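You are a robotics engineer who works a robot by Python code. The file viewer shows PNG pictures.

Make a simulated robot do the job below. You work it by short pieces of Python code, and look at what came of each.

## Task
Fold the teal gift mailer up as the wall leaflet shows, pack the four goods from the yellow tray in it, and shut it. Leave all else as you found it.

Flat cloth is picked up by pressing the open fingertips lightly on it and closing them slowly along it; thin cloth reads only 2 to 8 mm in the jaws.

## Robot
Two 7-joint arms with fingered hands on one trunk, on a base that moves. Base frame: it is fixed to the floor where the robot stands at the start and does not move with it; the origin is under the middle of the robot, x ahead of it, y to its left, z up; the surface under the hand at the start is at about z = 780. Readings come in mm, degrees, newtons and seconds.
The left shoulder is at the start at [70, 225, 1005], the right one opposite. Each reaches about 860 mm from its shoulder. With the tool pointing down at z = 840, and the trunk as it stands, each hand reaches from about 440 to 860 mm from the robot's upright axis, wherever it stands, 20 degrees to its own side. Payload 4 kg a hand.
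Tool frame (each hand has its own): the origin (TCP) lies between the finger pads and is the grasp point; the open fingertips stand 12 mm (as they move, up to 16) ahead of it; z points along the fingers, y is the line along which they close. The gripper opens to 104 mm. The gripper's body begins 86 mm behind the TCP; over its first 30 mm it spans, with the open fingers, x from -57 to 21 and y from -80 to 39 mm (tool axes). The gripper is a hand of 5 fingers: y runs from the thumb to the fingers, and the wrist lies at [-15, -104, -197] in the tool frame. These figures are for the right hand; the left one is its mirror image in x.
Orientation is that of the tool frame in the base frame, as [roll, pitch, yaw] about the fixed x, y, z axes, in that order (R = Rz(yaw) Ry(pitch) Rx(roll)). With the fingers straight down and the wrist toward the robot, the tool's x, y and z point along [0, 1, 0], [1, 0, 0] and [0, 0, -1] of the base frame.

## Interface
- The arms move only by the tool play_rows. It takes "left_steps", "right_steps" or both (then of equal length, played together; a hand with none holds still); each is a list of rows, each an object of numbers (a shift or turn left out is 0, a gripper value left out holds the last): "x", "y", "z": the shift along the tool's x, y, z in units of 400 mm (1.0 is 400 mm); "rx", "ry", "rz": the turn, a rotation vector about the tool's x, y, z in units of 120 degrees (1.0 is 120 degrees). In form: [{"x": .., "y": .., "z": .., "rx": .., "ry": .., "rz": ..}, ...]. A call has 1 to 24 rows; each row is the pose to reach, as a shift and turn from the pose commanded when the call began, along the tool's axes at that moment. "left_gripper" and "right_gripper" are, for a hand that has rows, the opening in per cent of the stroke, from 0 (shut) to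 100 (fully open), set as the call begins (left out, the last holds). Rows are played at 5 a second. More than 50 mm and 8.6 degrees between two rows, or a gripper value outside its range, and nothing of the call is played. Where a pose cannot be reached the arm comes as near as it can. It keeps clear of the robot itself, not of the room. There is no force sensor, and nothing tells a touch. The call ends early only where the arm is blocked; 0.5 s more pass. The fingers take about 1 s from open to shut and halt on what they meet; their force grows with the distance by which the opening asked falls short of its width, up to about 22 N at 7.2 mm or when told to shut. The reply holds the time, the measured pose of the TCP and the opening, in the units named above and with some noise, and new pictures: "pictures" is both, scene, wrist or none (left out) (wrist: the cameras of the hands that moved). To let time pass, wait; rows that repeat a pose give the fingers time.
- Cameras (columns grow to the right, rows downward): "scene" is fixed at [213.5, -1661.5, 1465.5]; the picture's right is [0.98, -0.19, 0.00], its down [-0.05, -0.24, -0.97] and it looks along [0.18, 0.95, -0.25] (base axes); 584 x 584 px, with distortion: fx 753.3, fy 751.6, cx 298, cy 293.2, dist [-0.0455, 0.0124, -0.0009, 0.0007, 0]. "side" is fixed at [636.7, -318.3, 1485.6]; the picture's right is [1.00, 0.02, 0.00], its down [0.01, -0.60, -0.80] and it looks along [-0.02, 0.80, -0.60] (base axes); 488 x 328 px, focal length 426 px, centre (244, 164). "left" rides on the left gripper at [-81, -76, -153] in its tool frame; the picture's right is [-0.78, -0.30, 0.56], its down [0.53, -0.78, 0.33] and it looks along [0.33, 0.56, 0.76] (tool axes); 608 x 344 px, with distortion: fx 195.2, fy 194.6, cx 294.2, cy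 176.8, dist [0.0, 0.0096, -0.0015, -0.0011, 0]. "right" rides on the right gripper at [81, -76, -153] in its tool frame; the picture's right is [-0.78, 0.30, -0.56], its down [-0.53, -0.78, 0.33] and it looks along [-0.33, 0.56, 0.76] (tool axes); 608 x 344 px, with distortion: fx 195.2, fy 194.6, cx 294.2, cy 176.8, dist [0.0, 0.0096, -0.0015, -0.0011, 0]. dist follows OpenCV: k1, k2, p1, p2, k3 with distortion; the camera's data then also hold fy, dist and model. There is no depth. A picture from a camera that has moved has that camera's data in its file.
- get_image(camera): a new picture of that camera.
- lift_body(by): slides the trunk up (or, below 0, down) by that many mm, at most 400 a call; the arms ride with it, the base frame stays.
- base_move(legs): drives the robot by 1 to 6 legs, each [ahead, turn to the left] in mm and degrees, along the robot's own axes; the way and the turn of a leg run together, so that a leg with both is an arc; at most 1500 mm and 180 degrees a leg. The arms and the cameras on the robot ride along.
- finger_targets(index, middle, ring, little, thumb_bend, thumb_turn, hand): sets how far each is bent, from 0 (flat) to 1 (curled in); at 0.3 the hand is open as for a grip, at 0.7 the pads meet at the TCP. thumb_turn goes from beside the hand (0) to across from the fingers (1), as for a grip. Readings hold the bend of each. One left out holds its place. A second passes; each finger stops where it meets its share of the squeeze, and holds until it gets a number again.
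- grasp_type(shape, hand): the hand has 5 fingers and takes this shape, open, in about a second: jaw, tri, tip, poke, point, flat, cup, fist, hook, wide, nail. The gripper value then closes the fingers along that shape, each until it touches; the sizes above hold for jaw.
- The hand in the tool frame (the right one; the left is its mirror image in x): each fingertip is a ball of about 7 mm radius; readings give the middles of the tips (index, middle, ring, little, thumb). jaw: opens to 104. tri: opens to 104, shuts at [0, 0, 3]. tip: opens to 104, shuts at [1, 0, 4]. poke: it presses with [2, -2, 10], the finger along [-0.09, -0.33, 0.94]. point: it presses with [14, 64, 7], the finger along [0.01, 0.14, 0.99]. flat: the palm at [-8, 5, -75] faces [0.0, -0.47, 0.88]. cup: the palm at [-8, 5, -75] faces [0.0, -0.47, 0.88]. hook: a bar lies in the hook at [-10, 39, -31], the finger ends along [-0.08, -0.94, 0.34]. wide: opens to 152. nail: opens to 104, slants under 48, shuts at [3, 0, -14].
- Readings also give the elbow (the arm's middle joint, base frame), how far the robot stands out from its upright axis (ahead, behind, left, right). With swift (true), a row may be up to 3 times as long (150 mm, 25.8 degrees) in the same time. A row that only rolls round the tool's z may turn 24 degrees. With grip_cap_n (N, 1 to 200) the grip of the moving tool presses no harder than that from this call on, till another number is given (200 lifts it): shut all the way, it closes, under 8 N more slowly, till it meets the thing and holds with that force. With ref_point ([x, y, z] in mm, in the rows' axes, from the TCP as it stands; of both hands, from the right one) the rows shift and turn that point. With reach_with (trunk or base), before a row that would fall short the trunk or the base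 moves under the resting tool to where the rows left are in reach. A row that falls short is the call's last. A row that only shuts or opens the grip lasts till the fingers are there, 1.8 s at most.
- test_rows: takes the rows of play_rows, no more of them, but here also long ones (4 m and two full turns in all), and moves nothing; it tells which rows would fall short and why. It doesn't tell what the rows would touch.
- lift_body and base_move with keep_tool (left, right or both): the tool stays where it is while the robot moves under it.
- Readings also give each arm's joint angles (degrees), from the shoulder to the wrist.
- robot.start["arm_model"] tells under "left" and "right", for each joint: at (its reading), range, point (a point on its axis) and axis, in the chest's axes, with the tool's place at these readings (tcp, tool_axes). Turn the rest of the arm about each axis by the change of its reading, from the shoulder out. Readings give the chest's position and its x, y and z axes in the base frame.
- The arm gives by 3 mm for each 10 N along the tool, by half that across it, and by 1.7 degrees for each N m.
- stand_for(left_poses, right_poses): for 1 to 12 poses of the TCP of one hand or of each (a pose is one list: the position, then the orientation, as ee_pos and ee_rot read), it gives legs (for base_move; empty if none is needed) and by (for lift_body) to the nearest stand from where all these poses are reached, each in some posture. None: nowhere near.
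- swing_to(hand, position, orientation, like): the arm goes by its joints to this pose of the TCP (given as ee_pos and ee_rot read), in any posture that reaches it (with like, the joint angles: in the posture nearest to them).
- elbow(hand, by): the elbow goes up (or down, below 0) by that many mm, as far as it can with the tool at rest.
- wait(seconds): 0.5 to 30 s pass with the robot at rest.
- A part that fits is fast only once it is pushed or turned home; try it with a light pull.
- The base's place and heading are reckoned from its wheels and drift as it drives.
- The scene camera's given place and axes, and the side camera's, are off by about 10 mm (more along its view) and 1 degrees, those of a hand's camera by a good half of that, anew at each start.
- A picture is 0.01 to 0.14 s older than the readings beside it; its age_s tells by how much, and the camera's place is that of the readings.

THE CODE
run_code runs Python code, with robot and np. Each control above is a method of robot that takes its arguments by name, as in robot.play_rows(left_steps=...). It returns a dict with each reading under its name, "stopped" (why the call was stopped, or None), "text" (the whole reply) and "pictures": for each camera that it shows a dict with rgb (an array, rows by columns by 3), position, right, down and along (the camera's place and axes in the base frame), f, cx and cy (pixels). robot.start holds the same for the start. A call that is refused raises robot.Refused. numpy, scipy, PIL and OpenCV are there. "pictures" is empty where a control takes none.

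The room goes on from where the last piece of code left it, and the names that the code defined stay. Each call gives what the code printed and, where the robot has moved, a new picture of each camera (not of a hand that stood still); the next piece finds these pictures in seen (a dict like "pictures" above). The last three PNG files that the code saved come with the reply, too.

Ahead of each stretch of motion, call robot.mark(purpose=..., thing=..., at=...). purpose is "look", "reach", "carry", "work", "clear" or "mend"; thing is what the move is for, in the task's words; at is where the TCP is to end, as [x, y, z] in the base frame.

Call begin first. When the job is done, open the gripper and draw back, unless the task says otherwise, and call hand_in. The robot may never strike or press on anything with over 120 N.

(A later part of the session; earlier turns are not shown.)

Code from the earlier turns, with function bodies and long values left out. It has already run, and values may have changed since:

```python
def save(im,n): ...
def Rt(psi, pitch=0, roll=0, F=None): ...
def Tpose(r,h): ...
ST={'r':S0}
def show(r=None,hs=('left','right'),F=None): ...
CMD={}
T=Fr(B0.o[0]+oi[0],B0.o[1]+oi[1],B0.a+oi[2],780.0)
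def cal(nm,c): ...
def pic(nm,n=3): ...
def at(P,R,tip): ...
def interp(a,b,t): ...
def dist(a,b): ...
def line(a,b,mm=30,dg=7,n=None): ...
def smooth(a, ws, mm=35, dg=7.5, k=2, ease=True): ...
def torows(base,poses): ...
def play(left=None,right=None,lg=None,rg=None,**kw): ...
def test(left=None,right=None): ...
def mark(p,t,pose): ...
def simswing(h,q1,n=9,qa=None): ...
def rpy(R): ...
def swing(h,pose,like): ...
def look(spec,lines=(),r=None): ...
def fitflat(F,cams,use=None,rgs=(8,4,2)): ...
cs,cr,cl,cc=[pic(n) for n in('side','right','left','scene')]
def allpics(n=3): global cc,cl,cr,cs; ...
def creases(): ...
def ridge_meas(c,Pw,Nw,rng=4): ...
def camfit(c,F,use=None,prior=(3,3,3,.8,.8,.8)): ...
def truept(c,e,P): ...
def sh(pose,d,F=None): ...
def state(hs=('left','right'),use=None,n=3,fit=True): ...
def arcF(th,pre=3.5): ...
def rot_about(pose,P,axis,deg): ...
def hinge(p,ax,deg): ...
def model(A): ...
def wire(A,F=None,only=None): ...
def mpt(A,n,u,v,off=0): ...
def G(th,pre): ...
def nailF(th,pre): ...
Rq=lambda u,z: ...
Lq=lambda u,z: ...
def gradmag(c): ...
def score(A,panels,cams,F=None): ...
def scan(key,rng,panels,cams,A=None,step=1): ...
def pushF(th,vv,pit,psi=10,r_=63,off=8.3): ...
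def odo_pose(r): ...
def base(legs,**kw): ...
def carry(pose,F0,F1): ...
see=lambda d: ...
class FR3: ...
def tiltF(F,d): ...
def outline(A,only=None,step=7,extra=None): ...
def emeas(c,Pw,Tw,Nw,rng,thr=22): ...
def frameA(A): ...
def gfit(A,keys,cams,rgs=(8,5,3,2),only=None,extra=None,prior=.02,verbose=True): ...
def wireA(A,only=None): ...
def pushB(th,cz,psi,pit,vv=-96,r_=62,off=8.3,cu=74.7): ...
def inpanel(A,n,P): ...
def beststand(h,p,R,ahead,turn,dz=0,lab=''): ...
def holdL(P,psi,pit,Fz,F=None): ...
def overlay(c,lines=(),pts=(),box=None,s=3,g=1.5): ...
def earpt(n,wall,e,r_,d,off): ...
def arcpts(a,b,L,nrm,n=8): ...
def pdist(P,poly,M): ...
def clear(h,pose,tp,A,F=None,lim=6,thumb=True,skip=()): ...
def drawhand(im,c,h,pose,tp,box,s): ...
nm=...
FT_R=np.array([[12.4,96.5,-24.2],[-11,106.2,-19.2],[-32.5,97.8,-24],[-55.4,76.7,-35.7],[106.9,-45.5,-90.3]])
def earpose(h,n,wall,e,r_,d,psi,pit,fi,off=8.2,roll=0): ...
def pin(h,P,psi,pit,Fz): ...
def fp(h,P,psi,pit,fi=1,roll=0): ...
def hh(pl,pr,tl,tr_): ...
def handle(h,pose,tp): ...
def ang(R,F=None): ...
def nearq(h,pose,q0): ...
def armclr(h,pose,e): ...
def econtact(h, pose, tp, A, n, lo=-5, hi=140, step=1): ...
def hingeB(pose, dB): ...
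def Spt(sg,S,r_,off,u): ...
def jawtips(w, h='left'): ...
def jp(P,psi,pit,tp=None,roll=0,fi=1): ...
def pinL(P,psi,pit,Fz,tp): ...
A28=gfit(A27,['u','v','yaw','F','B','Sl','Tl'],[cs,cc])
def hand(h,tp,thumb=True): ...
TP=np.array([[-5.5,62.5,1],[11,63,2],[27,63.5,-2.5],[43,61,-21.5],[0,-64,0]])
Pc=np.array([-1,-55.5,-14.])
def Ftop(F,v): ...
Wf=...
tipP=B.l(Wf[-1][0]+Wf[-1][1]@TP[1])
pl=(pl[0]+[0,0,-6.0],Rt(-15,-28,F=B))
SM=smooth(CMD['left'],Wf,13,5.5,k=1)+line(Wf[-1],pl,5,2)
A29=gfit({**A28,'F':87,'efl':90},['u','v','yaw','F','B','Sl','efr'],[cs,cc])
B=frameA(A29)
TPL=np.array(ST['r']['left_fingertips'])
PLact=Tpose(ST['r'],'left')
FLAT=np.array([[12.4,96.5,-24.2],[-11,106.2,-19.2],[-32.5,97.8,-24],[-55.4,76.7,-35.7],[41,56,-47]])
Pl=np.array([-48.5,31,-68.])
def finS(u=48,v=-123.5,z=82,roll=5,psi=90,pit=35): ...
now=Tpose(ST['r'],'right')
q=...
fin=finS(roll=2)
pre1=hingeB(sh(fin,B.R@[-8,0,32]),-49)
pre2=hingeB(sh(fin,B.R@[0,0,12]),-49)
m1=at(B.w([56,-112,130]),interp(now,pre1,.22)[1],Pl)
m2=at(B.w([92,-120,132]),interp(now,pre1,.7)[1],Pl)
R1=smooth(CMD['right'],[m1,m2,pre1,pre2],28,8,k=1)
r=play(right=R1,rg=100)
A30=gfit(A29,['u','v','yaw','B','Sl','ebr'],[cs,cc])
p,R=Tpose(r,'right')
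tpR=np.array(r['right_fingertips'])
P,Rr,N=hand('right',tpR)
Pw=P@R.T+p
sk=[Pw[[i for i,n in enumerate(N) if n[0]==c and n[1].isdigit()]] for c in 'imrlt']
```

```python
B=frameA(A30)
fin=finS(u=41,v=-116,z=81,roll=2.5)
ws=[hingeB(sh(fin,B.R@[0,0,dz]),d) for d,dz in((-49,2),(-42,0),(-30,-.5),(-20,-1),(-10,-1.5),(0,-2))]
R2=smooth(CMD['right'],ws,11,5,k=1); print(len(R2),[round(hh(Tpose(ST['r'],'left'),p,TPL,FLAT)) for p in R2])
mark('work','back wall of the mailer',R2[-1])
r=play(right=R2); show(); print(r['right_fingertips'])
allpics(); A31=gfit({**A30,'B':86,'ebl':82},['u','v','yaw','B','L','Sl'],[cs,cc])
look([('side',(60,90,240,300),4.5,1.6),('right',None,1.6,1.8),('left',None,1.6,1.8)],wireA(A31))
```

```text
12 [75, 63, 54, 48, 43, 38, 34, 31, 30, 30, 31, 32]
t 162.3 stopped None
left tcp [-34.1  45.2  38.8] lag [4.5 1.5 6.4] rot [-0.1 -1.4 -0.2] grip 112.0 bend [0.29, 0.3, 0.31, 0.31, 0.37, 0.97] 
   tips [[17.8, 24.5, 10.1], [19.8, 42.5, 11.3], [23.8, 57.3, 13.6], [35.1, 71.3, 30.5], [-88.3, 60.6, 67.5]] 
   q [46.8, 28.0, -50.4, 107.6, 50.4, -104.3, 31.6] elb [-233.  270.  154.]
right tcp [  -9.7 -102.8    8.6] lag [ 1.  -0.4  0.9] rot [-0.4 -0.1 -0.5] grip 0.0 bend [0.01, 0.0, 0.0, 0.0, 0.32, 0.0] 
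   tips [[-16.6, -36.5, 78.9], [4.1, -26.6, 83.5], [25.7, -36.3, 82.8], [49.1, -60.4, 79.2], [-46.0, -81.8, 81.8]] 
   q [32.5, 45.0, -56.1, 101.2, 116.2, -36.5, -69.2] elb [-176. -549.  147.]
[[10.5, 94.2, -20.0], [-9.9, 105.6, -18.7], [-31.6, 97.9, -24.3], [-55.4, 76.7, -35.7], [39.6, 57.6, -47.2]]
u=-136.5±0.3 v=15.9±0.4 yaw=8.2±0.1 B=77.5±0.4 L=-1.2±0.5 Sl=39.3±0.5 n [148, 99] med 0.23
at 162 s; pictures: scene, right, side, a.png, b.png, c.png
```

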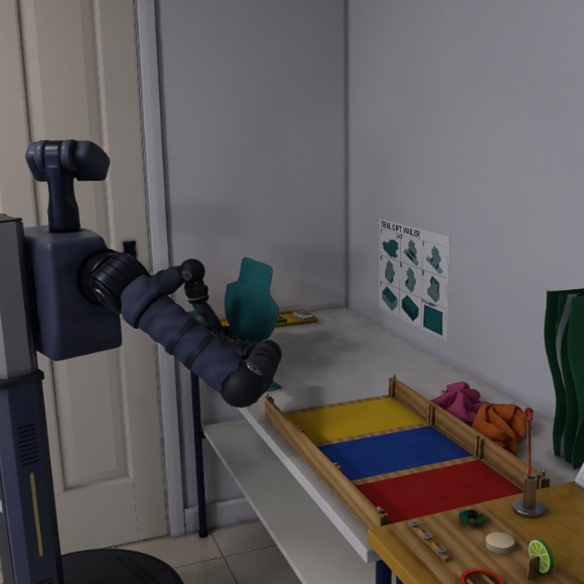

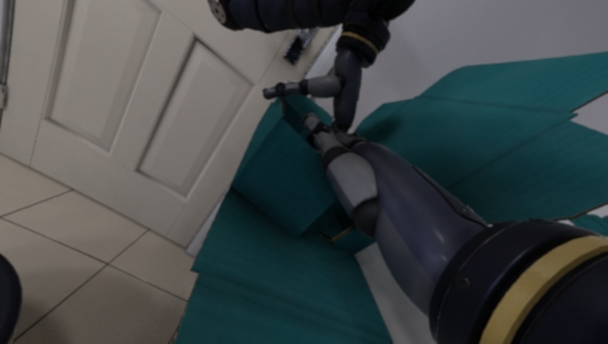

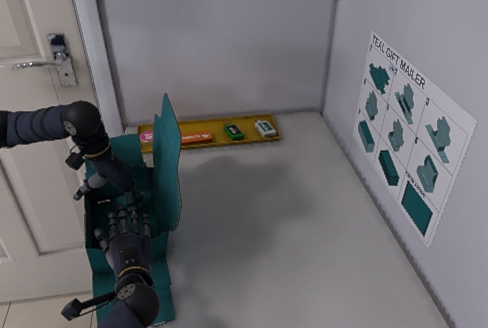

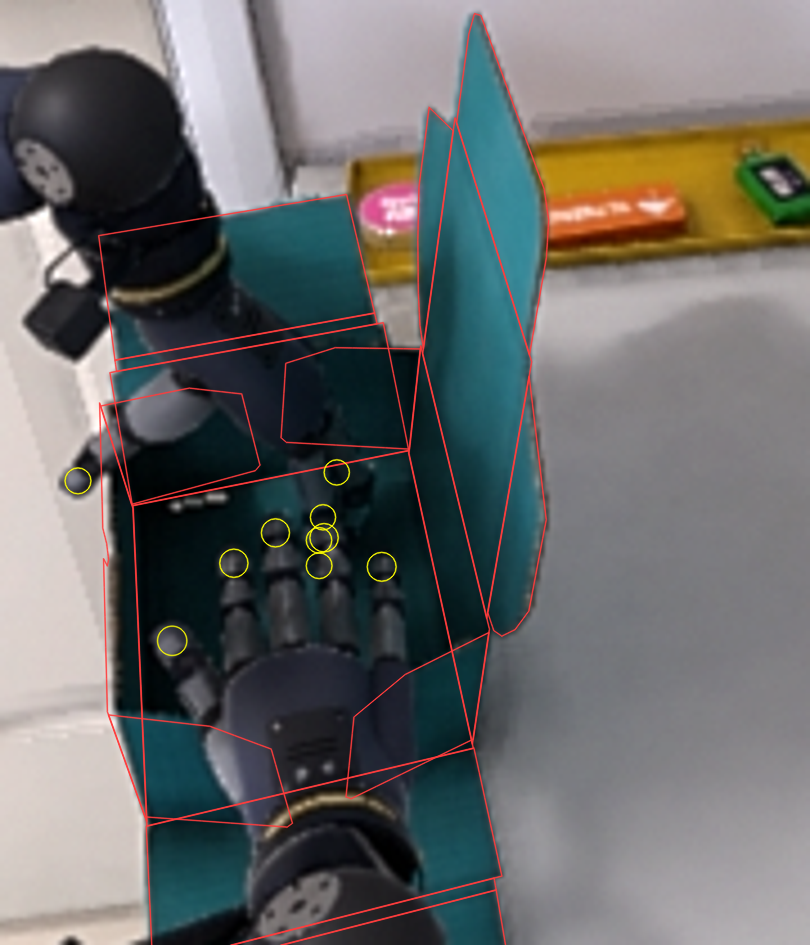

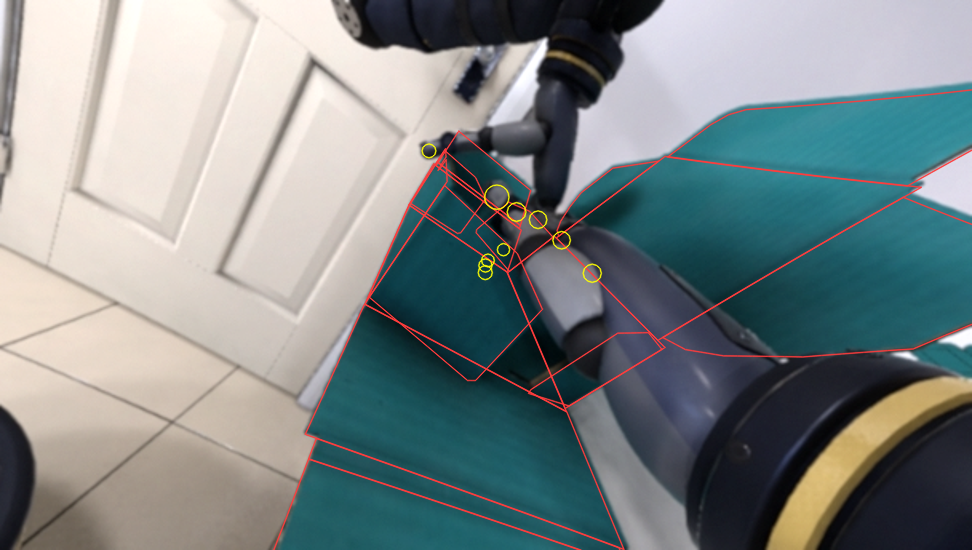

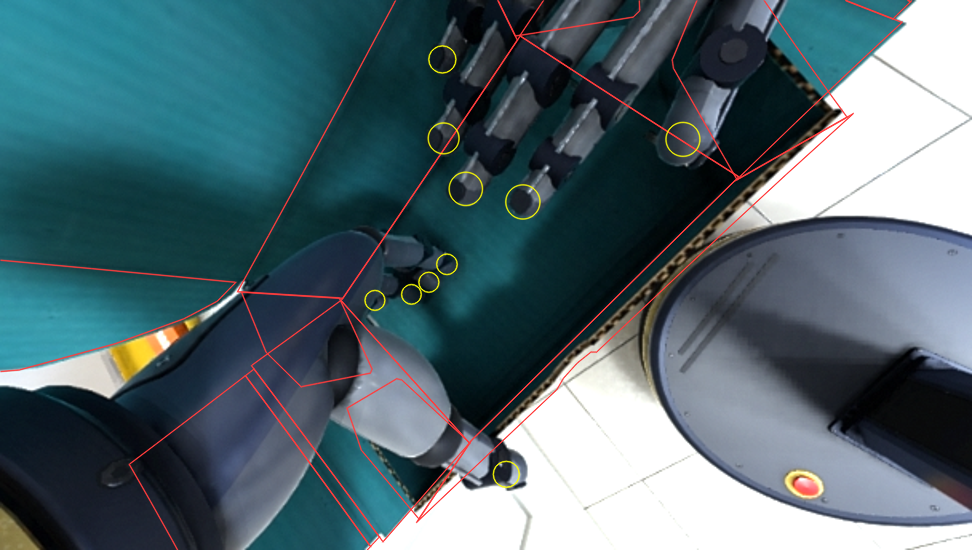

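```python
SHOWTIPS=False
def pl_(A,n,**k):
    poly,M=model({**A,**k})[n]; return frameA(A).w(np.r_[poly,poly[:1]])
look([('right',(270,130,430,280),6,3.0),('right',(270,130,430,280),6,3.0),('side',(85,205,175,285),11,2.0)],[])
save(overlay(pic('right'),[pl_(A31,'ebr',ebr=e) for e in(55,65,75)]+[pl_(A31,'efr',F=92,efr=e) for e in(67,)],[],(270,130,430,280),6,3.0),'b.png')
SHOWTIPS=True
```

```text
at 162 s; pictures: a.png, c.png, b.png
```

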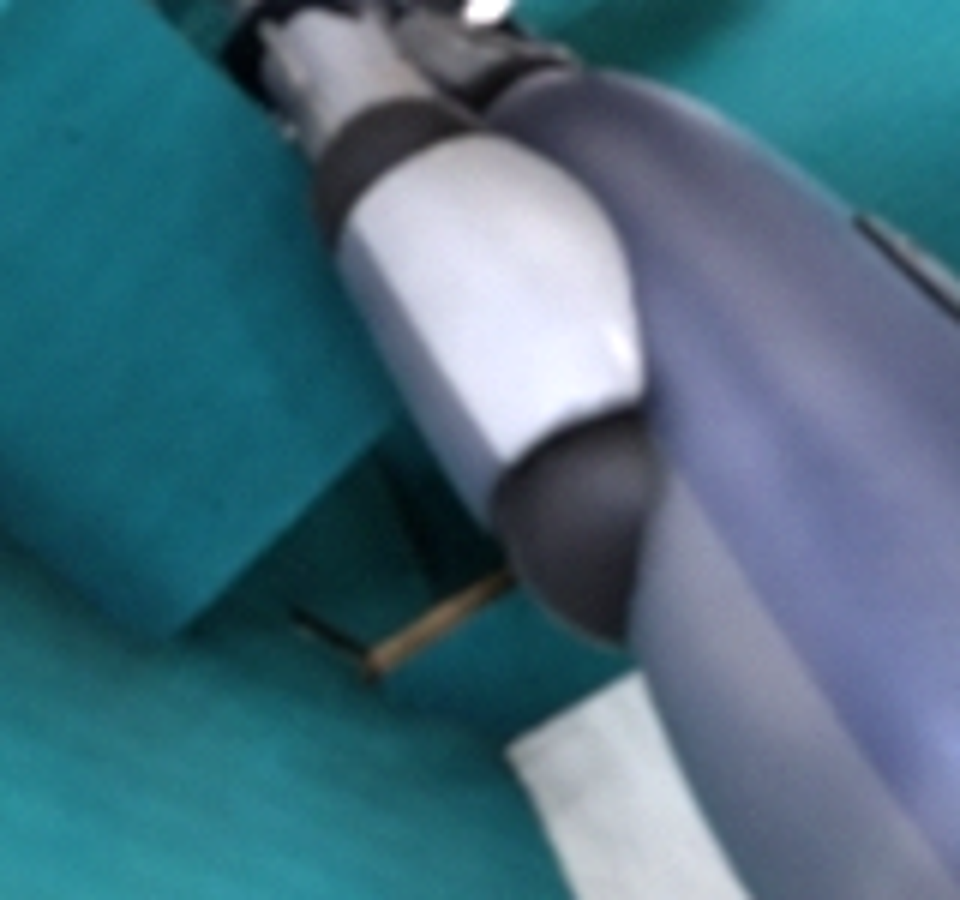

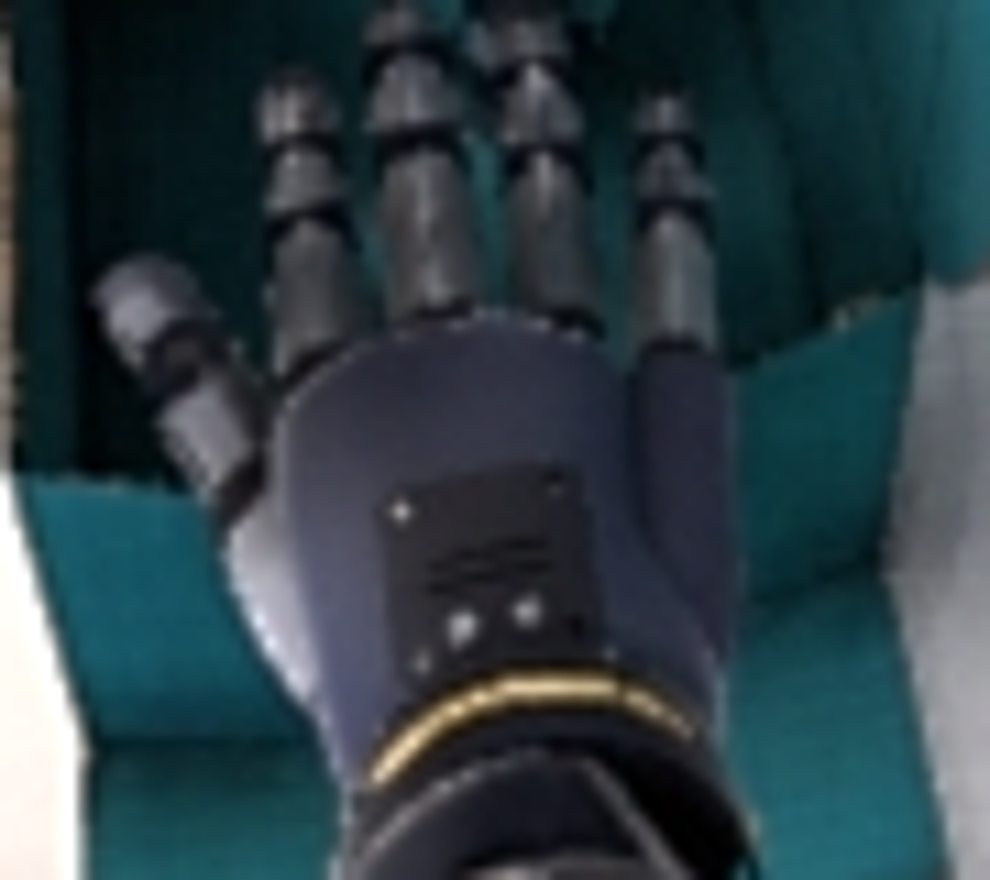

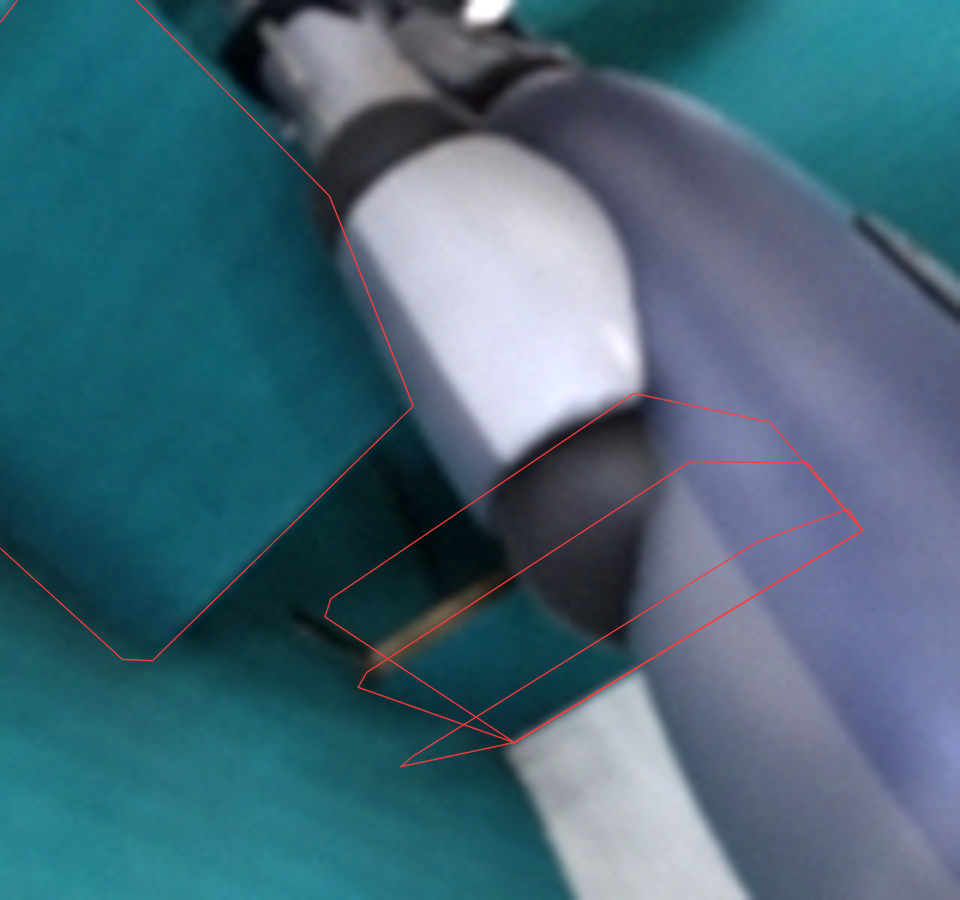

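```python
c0=CMD['right']; Cw=B.w([49,-128,77])
ws=[sh(rot_about(c0,Cw,B.R[:,1],ro),B.R@[du,0,dz]) for du,dz,ro in((-4,-1.5,1.9),(-8,-3.2,3.3),(-12,-5,4.5),(-16,-7,5.5),(-16.5,-9.5,5))]
mark('work','back wall of the mailer',ws[-1])
r=play(right=ws); show(); print(r['right_fingertips'])
allpics(); A32=gfit({**A31,'B':88,'L':-1,'ebl':84,'F':91},['u','v','yaw','B','L','Sl'],[cs,cc])
look([('side',(60,90,240,300),4.5,1.6),('right',None,1.6,1.8),('left',None,1.6,1.8)],wireA(A32))
```

```text
t 163.9 stopped None
left tcp [-34.1  45.1  38.8] lag [4.5 1.4 6.4] rot [-0.1 -1.4 -0.2] grip 111.0 bend [0.29, 0.3, 0.31, 0.31, 0.37, 0.97] 
   tips [[17.8, 24.4, 10.1], [19.8, 42.4, 11.3], [23.7, 57.2, 13.6], [35.1, 71.2, 30.5], [-88.4, 60.5, 67.5]] 
   q [46.7, 28.1, -50.4, 107.7, 50.4, -104.3, 31.6] elb [-234.  271.  152.]
right tcp [ -28.1 -110.2    9.1] lag [ 4.  -2.3  5.4] rot [-0.1  0.2 -0.4] grip 0.0 bend [0.01, 0.0, 0.0, 0.02, 0.32, 0.0] 
   tips [[-28.6, -44.3, 80.2], [-7.6, -34.4, 82.8], [13.9, -44.1, 80.1], [36.7, -70.2, 72.4], [-58.3, -89.8, 85.2]] 
   q [31.0, 46.5, -56.0, 102.9, 117.9, -37.2, -66.1] elb [-184. -555.  148.]
[[10.5, 94.2, -20.0], [-9.9, 105.6, -18.7], [-31.6, 97.9, -24.3], [-55.4, 74.0, -35.4], [40.3, 57.3, -47.0]]
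u=-136.5±0.3 v=16.1±0.5 yaw=8.2±0.1 B=83.9±0.4 L=-1.4±0.5 Sl=37.6±0.4 n [137, 94] med 0.22
at 164 s; pictures: scene, right, side, a.png, b.png, c.png
```

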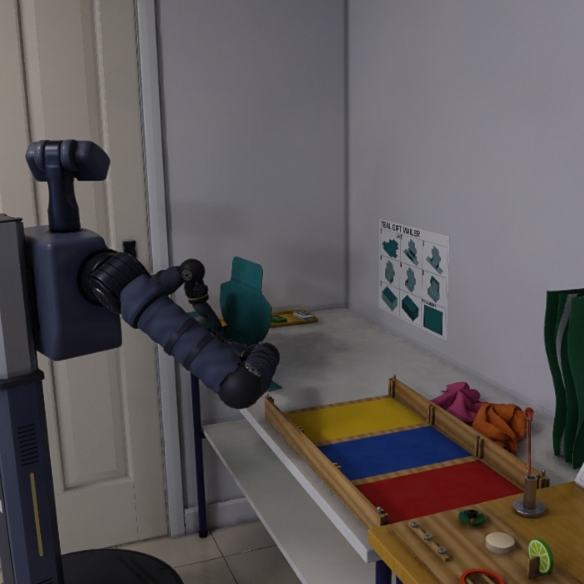

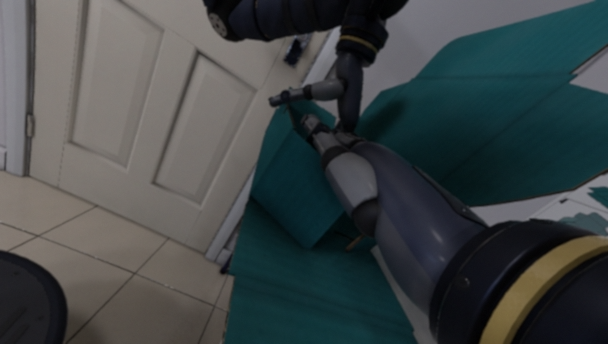

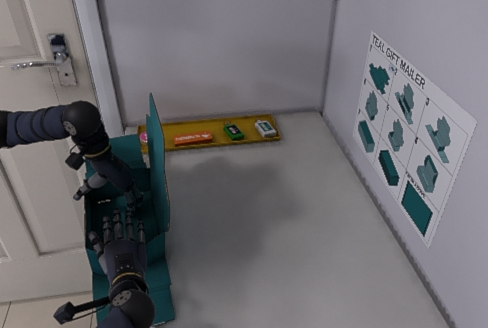

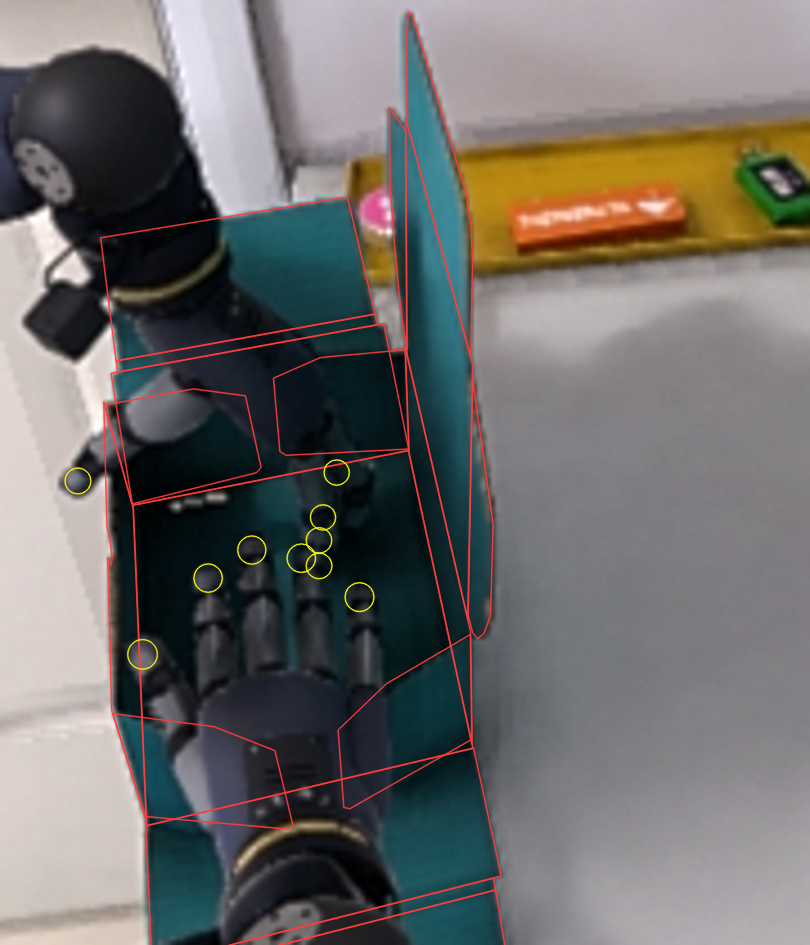

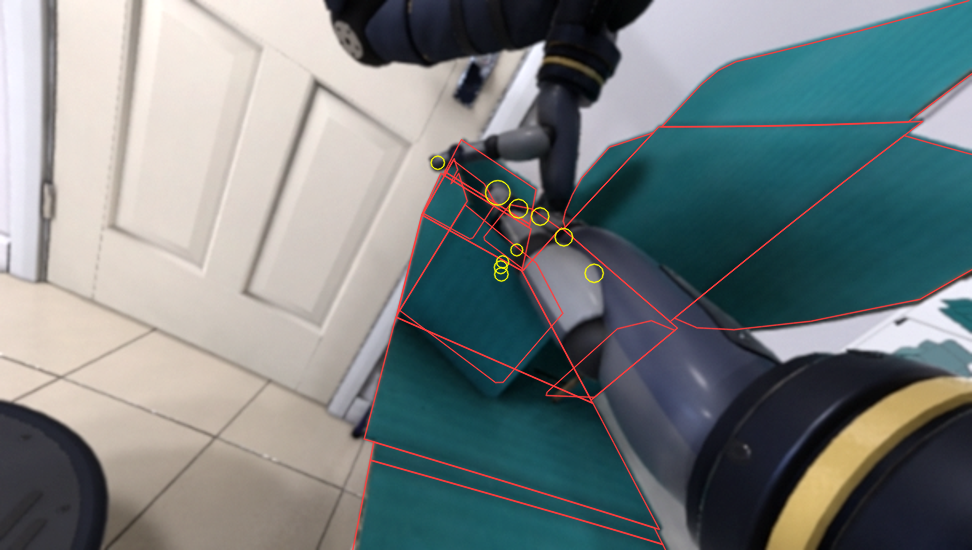

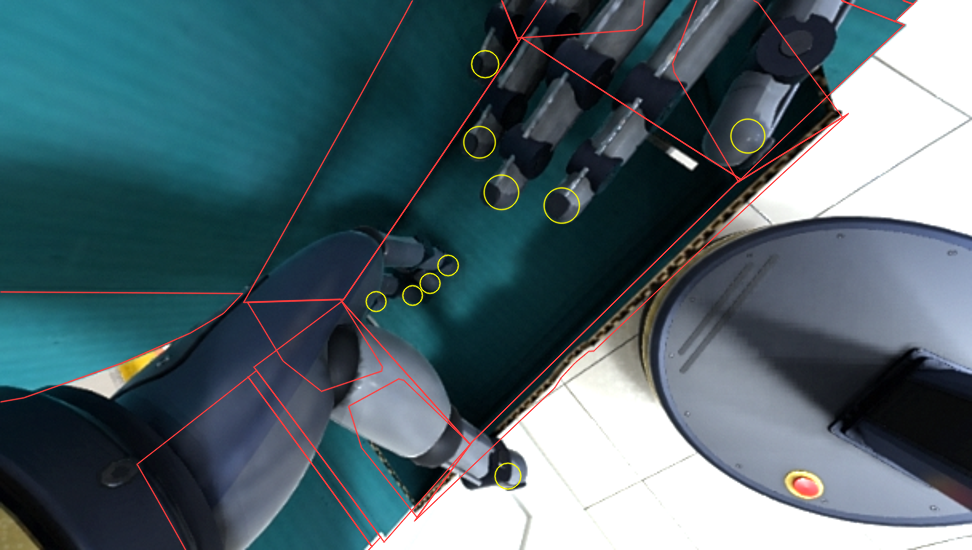

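```python
def shb(p,d): return (p[0]+B.R@np.asarray(d,float),p[1])
c0=CMD['right']; Cw=B.w([-48,-122,72])
e1=shb(rot_about(c0,Cw,B.R[:,1],1.8),[-2.5,5.5,0.8])
mark('work','back wall of the mailer',e1)
r=play(right=line(c0,e1,n=2)); show(); print(r['right_fingertips'])
allpics(); A33=gfit({**A32,'B':86},['u','v','yaw','B','L','Sl'],[cs,cc])
look([('side',(60,90,240,300),4.5,1.6),('right',None,1.6,1.8),('left',None,1.6,1.8)],wireA(A33))
```

```text
t 164.8 stopped None
left tcp [-34.5  45.   38.8] lag [4.1 1.4 6.4] rot [-0.1 -1.4 -0.2] grip 111.4 bend [0.29, 0.3, 0.31, 0.31, 0.37, 0.97] 
   tips [[17.4, 24.3, 10.1], [20.8, 41.5, 10.6], [23.4, 57.1, 13.6], [34.7, 71.1, 30.5], [-88.7, 60.4, 67.5]] 
   q [46.7, 28.1, -50.4, 107.7, 50.4, -104.3, 31.6] elb [-235.  266.  150.]
right tcp [ -33.2 -103.4    7.3] lag [ 3.5 -1.   3.3] rot [-0.  -0.3 -0.6] grip 0.0 bend [0.01, 0.0, 0.0, 0.02, 0.7, 0.0] 
   tips [[-31.8, -37.7, 78.5], [-10.7, -27.8, 80.7], [10.6, -37.6, 77.5], [31.0, -63.2, 66.7], [-63.0, -84.7, 83.0]] 
   q [31.2, 46.0, -56.6, 103.1, 117.4, -36.7, -64.4] elb [-184. -553.  146.]
[[10.5, 94.2, -20.0], [-9.9, 105.6, -18.7], [-31.6, 97.9, -24.3], [-53.7, 72.8, -32.8], [41.5, 55.2, -46.9]]
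u=-136.2±0.3 v=16.2±0.5 yaw=8.1±0.1 B=85.4±0.4 L=-2.2±0.5 Sl=37.4±0.4 n [133, 93] med 0.25
at 165 s; pictures: scene, right, side, a.png, b.png, c.png
```

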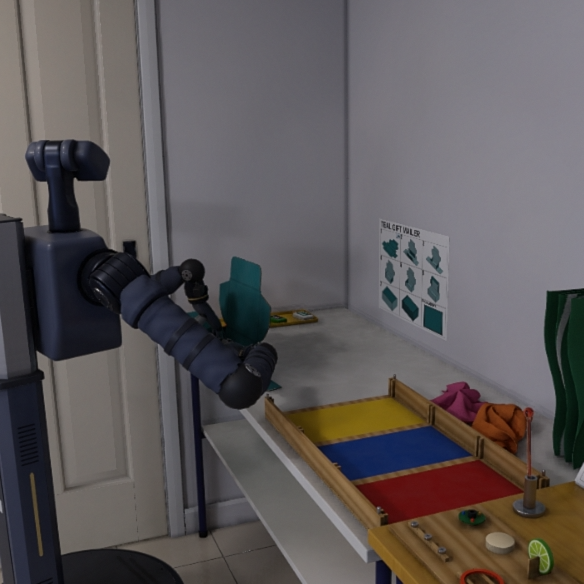

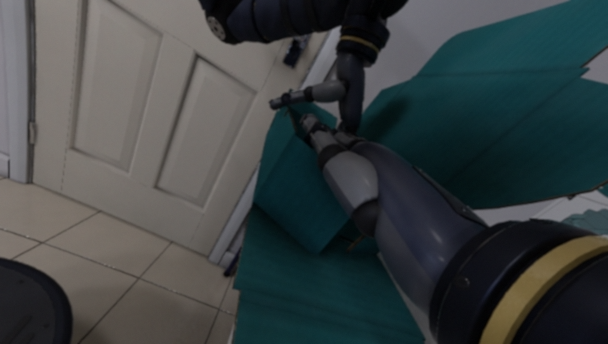

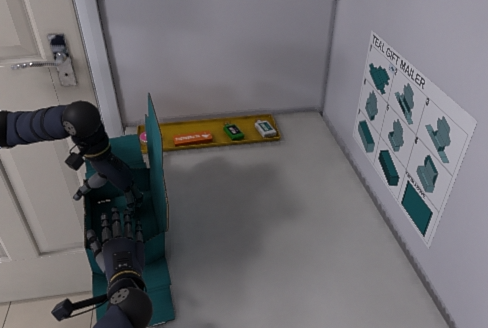

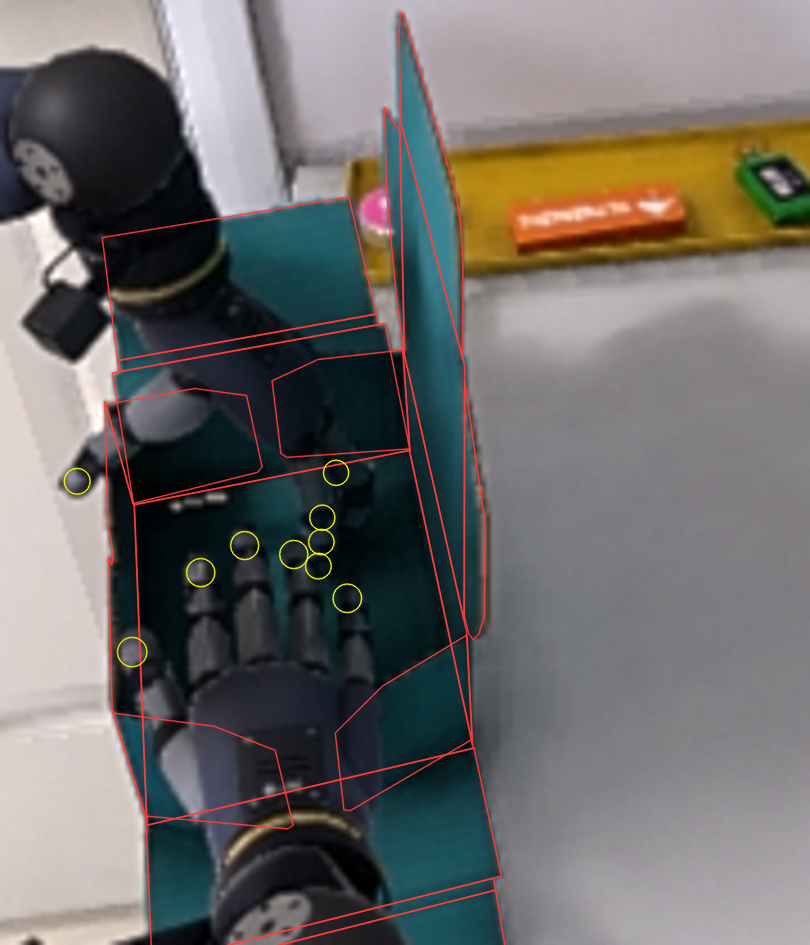

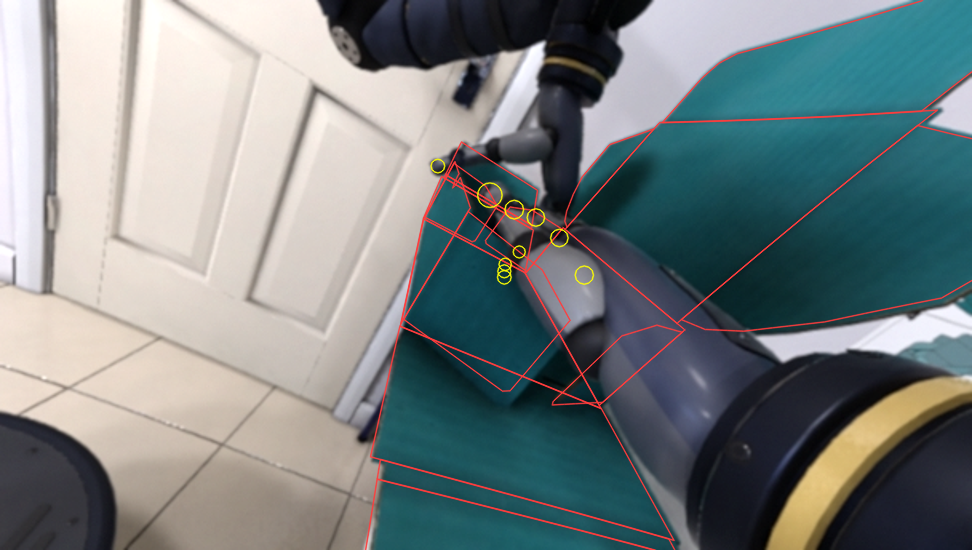

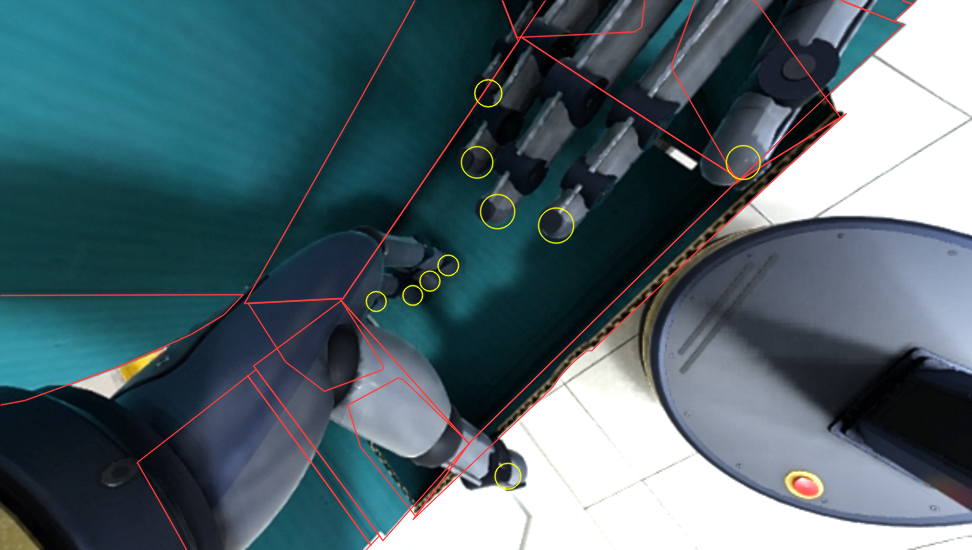

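```python
A33.update(L=-1.5,F=91,efl=84,ebl=80); B=frameA(A33)
T56=jawtips(56); TPL=np.array(ST['r']['left_fingertips']); PRact=Tpose(ST['r'],'right'); TPR=np.array(ST['r']['right_fingertips'])
X1=[jp(*a,tp=TP) for a in(((15,44,40),-16,-24),((-8,66,100),-22,-14),((-62,140,128),-34,8))]
E1=smooth(CMD['left'],X1,30,8,k=1)
X2=[jp(*a,tp=T56) for a in(((-120,208,105),-35,34),((-108,228,58),-33,50),((-52,224,55),-32,54))]
E2=smooth(X1[-1],X2,30,8,k=1)
q=np.array(ST['r']['left_joint angles'])
for S_,tp in((E1,TP),(E2,T56)):
  for p in S_:
    o=nearq('left',p,q)
    if o is None: print('none'); continue
    m,q,e=o
    print(round(m),q.round().astype(int),T.l(e).round(),armclr('left',p,e),B.l(p[0]+p[1]@tp[1]).round(),clear('left',p,tp,A33,lim=8),clear('left',p,TP,A33,lim=8),round(hh(p,PRact,tp,TPR)))
```

```text
12 [  49   30  -52  110   53 -103   33] [-412.  256.  162.] (118, 152) [16. 42. 18.] [] [] 39
12 [  50   34  -50  115   56 -103   34] [-421.  272.  174.] (99, 136) [11. 47. 47.] [] [] 45
14 [  50   38  -48  121   58 -101   33] [-440.  290.  184.] (78, 118) [ 2. 57. 74.] [] [] 54
17 [ 48  45 -44 127  61 -97  30] [-470.  311.  194.] (64, 97) [-10.  69.  98.] [] [] 70
12 [ 40  53 -36 132  63 -88  23] [-523.  329.  198.] (75, 79) [-24.  89. 109.] [] [] 94
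9 [ 36  68 -36 135  69 -69  18] [-589.  355.  249.] (91, 53) [-38. 109. 116.] [] [] 119
8 [ 24  83 -30 136  76 -49   9] [-650.  360.  307.] (111, 48) [-54. 130. 124.] [] [] 145
8 [  6  93 -18 136  82 -34   3] [-669.  357.  362.] (116, 51) [-62. 140. 128.] [] [] 159
8 [  5 103 -25 136  86 -18  -3] [-671.  350.  411.] (112, 58) [-89. 163. 120.] [] [] 187
10 [ 21 104 -49 134 123  -8 -46] [-694.  342.  412.] (91, 66) [-99. 177. 116.] [] [] 203
9 [ 63 103 -93 131 155 -13 -86] [-733.  331.  371.] (73, 77) [-108.  191.  111.] [] [] 219
10 [ 112  113 -137  127  141  -24  -82] [-777.  298.  287.] (70, 100) [-116.  205.  104.] [] [] 235
18 [-48  53  29 121 134 -36 -84] [-789.  252.  204.] (85, 88) [-115.  215.   88.] [] [] 242
25 [-40  46  23 113 139 -42 -95] [-781.  228.  163.] (116, 79) [-109.  223.   68.] [] [] 247
27 [-31  39  19 107 137 -47 -97] [-757.  206.  122.] (134, 75) [-90. 227.  57.] [] ['Il:m8 -0'] 243
26 [-26  40  14 104 138 -45 -99] [-736.  214.  112.] (138, 75) [-65. 225.  56.] ['Il:m6 -2'] ['Il:m8 -7'] 234
25 [ -23   40   12  102  139  -44 -100] [-725.  217.  108.] (140, 75) [-52. 224.  55.] ['Il:m5 -8'] ['Il:m8 -7'] 230
at 165 s; pictures: none, as the robot has not moved
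```

```python
X1=[jp(*a,tp=TP) for a in(((15,44,40),-16,-24),((-6,64,98),-22,-14),((-62,142,112),-36,8))]
E1=smooth(CMD['left'],X1,30,8,k=1)
mark('clear','floor and front wall of the mailer',E1[-1])
r=play(left=E1); show(); print(r['right_fingertips'])
allpics(); A34=gfit(A33,['u','v','yaw','F','B','Sl'],[cs,cc])
look([('side',(50,90,230,300),4.5,1.8),('right',None,1.6,1.8),('left',None,1.6,1.8)],wireA(A34))
```

```text
t 167.0 stopped None
left tcp [-117.7  174.7  104. ] lag [ 1.5  4.8 -1.2] rot [-0.1  0.1  0.1] grip 113.3 bend [0.29, 0.28, 0.27, 0.26, 0.38, 0.97] 
   tips [[-71.1, 133.3, 111.9], [-60.7, 147.0, 111.5], [-50.3, 159.4, 115.4], [-46.8, 176.8, 132.6], [-169.1, 212.0, 96.7]] 
   q [6.4, 91.7, -20.8, 133.6, 84.4, -33.6, -4.3] elb [-476.  418.  352.]
right tcp [ -33.5 -102.4    6.8] lag [2.9 0.2 2.8] rot [-0.1 -0.3 -0.6] grip 0.0 bend [0.01, 0.0, 0.0, 0.02, 0.32, 0.0] 
   tips [[-33.5, -37.4, 81.2], [-11.4, -26.7, 80.1], [10.0, -36.3, 76.9], [32.1, -62.0, 69.8], [-63.2, -82.7, 83.6]] 
   q [31.3, 46.1, -56.8, 103.5, 117.1, -36.5, -64.0] elb [-182. -551.  144.]
[[12.0, 95.3, -23.0], [-9.9, 105.6, -18.7], [-31.6, 97.9, -24.3], [-54.7, 74.9, -36.1], [41.5, 56.8, -47.2]]
u=-136.1±0.2 v=16.3±0.4 yaw=8.0±0.0 F=91.0±25.0 B=84.4±0.1 Sl=38.2±0.3 n [153, 117] med 0.26
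at 167 s; pictures: scene, left, side, a.png, b.png, c.png
```

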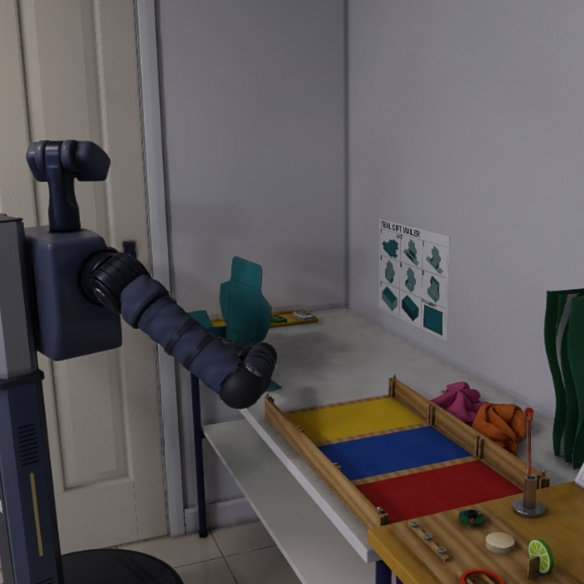

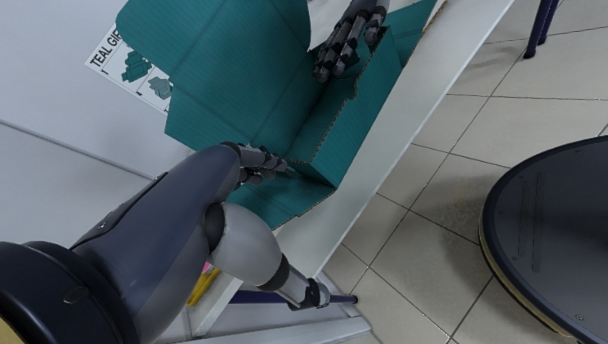

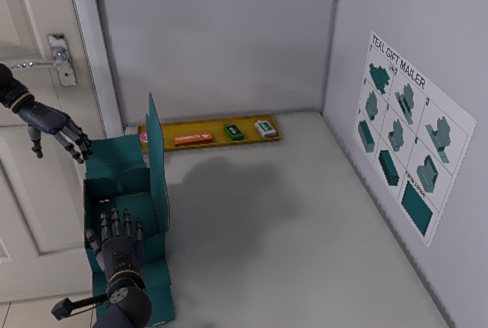

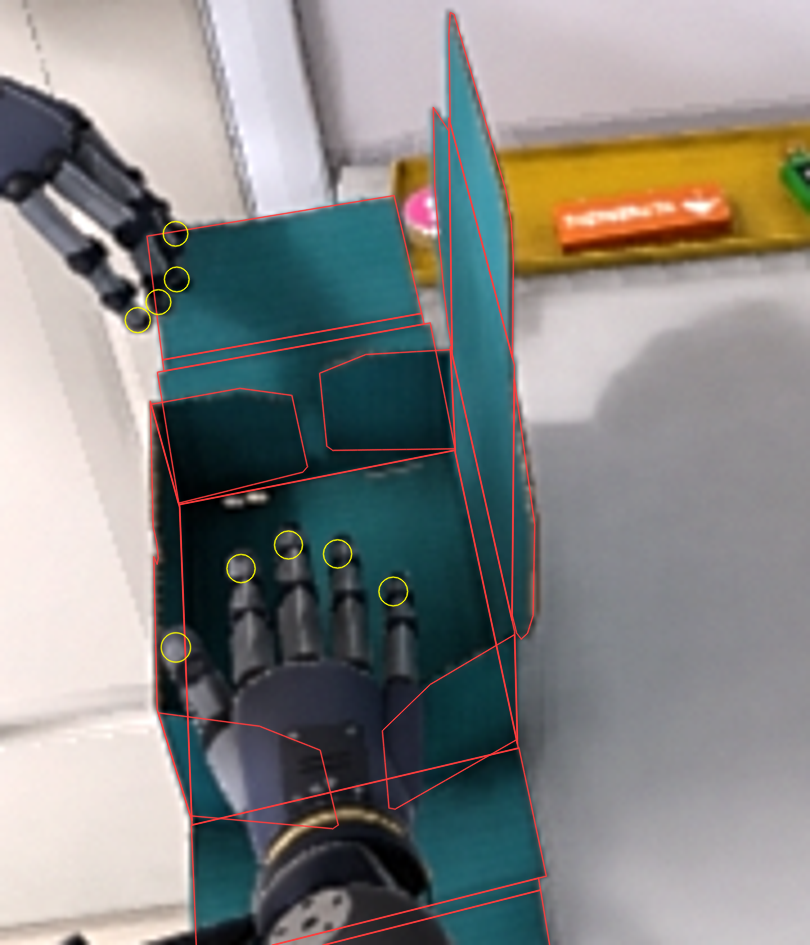

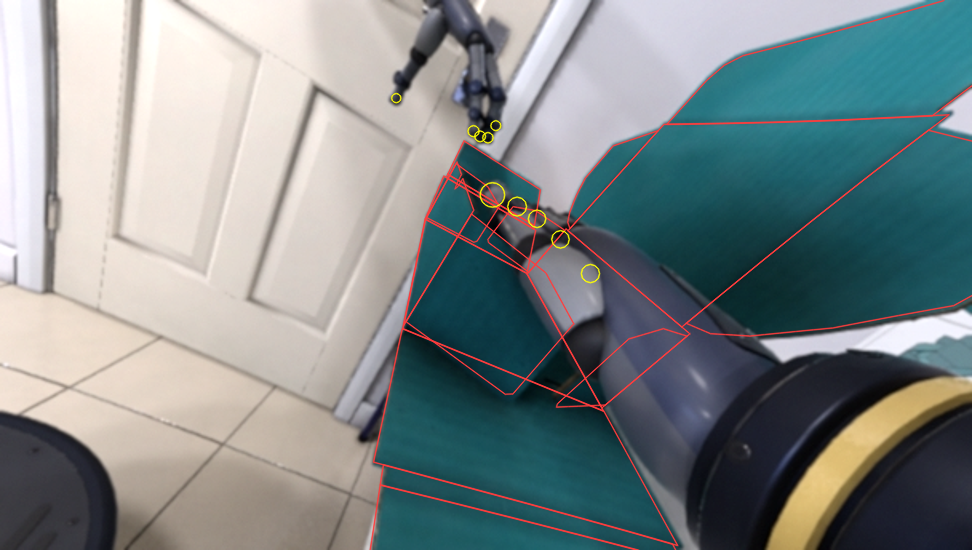

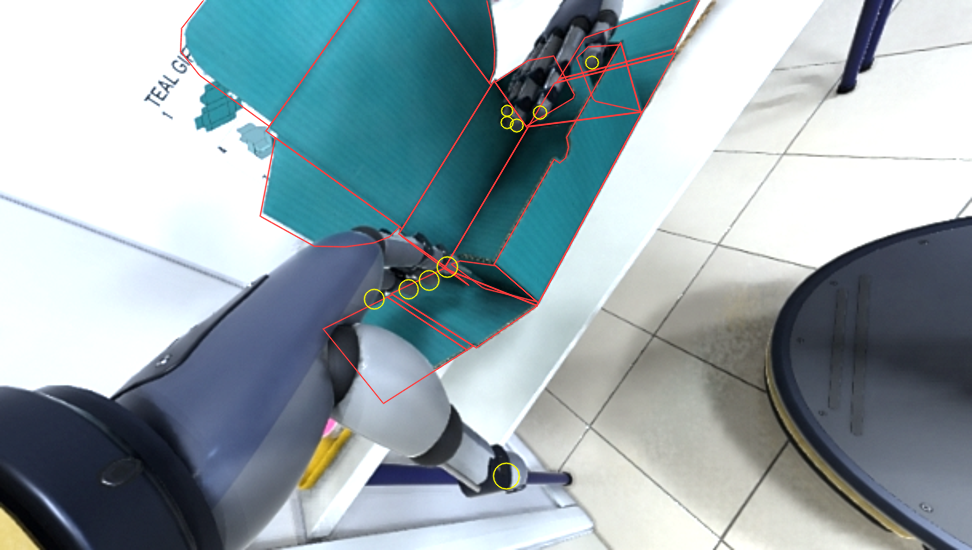

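```python
B=frameA(A34)
def ip(P,psi,pit,tp=T56): return jp(P,psi,pit,tp=tp,fi=0)
X2=[ip(*a) for a in(((-128,190,98),-36,30),((-122,216,56),-33,50),((-92,218,44),-32,57),((-56,214,47),-32,58))]
X3=[ip(*a) for a in(((-42,200,84),-38,54),((-28,165,108),-48,50),((-18,125,114),-62,50),((-11,97,114),-74,50))]
E2=smooth(CMD['left'],X2,30,8,k=1); E3=smooth(X2[-1],X3,17,6,k=1)
for p in E2: print(B.l(p[0]+p[1]@T56[0]).round(),clear('left',p,T56,A34,lim=8),clear('left',p,TP,A34,lim=8),handle('left',p,T56))
for p in E3:
    P,R,N=hand('left',T56); Q=B.l(P@p[1].T+p[0]); o=[]
    for S_ in range(38,92,6):
        # least roll of the inner wall that clears the hand
        md=model({**A34,'Sl':S_}); dS=(pdist(Q,*md['Sl'])-R-1).min()
        if dS<0 and False: continue
        last=0
        for t in range(0,100,3):
            md=model({**A34,'Sl':S_,'Tl':t,'Il':t}); d=pdist(Q,*md['Il'])-R-1
            if d.min()<0: last=t; nm=N[d.argmin()]; rho=(np.r_[Q[d.argmin()],1]@np.linalg.inv(md['Il'][1]).T)[1]-195.5
        if last: o.append(f'{S_}:{2*last}/{nm}/{rho:.0f}'+('*' if dS<0 else ''))
    print(B.l(p[0]+p[1]@T56[0]).round(),handle('left',p,T56),o)
test(left=E2+E3)
```

```text
[-101.  153.  105.] [] [] (111, 160)
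[-112.  168.  102.] [] [] (84, 137)
[-123.  183.   99.] [] [] (71, 115)
[-126.  196.   88.] [] [] (78, 100)
[-124.  205.   73.] [] [] (104, 89)
[-118.  214.   58.] [] [] (137, 81)
[-97. 217.  47.] [] ['Il:m8 6'] (160, 78)
[-70. 215.  46.] ['Il:m5 7'] ['Il:i7 -5'] (167, 77)
[-56. 214.  47.] ['Il:m4 3'] ['Il:i6 -8'] (166, 77)
[-53. 211.  55.] (155, 74) ['38:6/i5/52']
[-48. 206.  68.] (135, 71) ['38:18/i5/58', '44:6/i5/57']
[-43. 198.  81.] (116, 68) ['38:30/i6/56', '44:18/i5/62']
[-37. 188.  92.] (99, 66) ['38:42/i8/40', '44:30/i7/48', '50:18/i6/56']
[-32. 175. 100.] (86, 66) ['38:60/i8/46', '44:48/i8/40', '50:36/i8/36', '56:18/i7/46']
[-27. 161. 107.] (77, 67) ['38:72/i8/55', '44:66/i8/47', '50:54/i8/41', '56:36/i8/37', '62:24/i8/33', '68:6/i7/46']
[-23. 146. 111.] (73, 67) ['38:84/i8/63', '44:78/i8/55', '50:66/i8/48', '56:60/i8/41', '62:42/i8/36', '68:30/i8/32', '74:12/i8/31']
[-19. 131. 113.] (71, 68) ['38:180/t10/-7', '44:138/t10/-8*', '50:78/i8/56', '56:72/i8/48', '62:60/i8/42', '68:48/i8/36', '74:36/i8/31', '80:18/i8/30']
[-16. 117. 114.] (72, 69) ['38:150/t10/9', '44:198/t10/-2', '50:198/t10/0*', '56:84/i8/57*', '62:72/i8/50', '68:66/i8/42', '74:54/i8/36', '80:36/i8/32', '86:18/i8/30']
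[-13. 103. 114.] (80, 72) ['38:144/t10/22', '44:162/t10/13', '50:198/t9/-3*', '56:198/t10/6*', '62:198/t10/8*', '68:72/i8/51', '74:66/i8/44', '80:54/i8/37', '86:42/i8/32']
[-11.  97. 114.] (86, 74) ['38:144/t10/28', '44:156/t10/20', '50:198/t9/-1', '56:198/t9/0*', '62:198/t10/9*', '68:198/t10/12*', '74:72/i8/48', '80:60/i8/41', '86:48/i8/36']
left hand would fall short: row 5, 6, 7, 8, 9, 10, 11, 12, 13, 14, 15, 16, 17, 18, 19, 20 (row 5: joint 3, 5 at its end (1 is at the shoulder); short by 14.0 mm and 5.0 degrees; another posture of the arm reaches the last pose; with reach_with the robot looks for a place from which the rows are in reach)
left fingertips at the last pose, as now bent (base frame): [[310.0, 452.0, 916.0], [324.0, 462.0, 917.0], [336.0, 472.0, 920.0], [339.0, 495.0, 929.0], [267.0, 523.0, 821.0]]
at 167 s; pictures: scene, side
```

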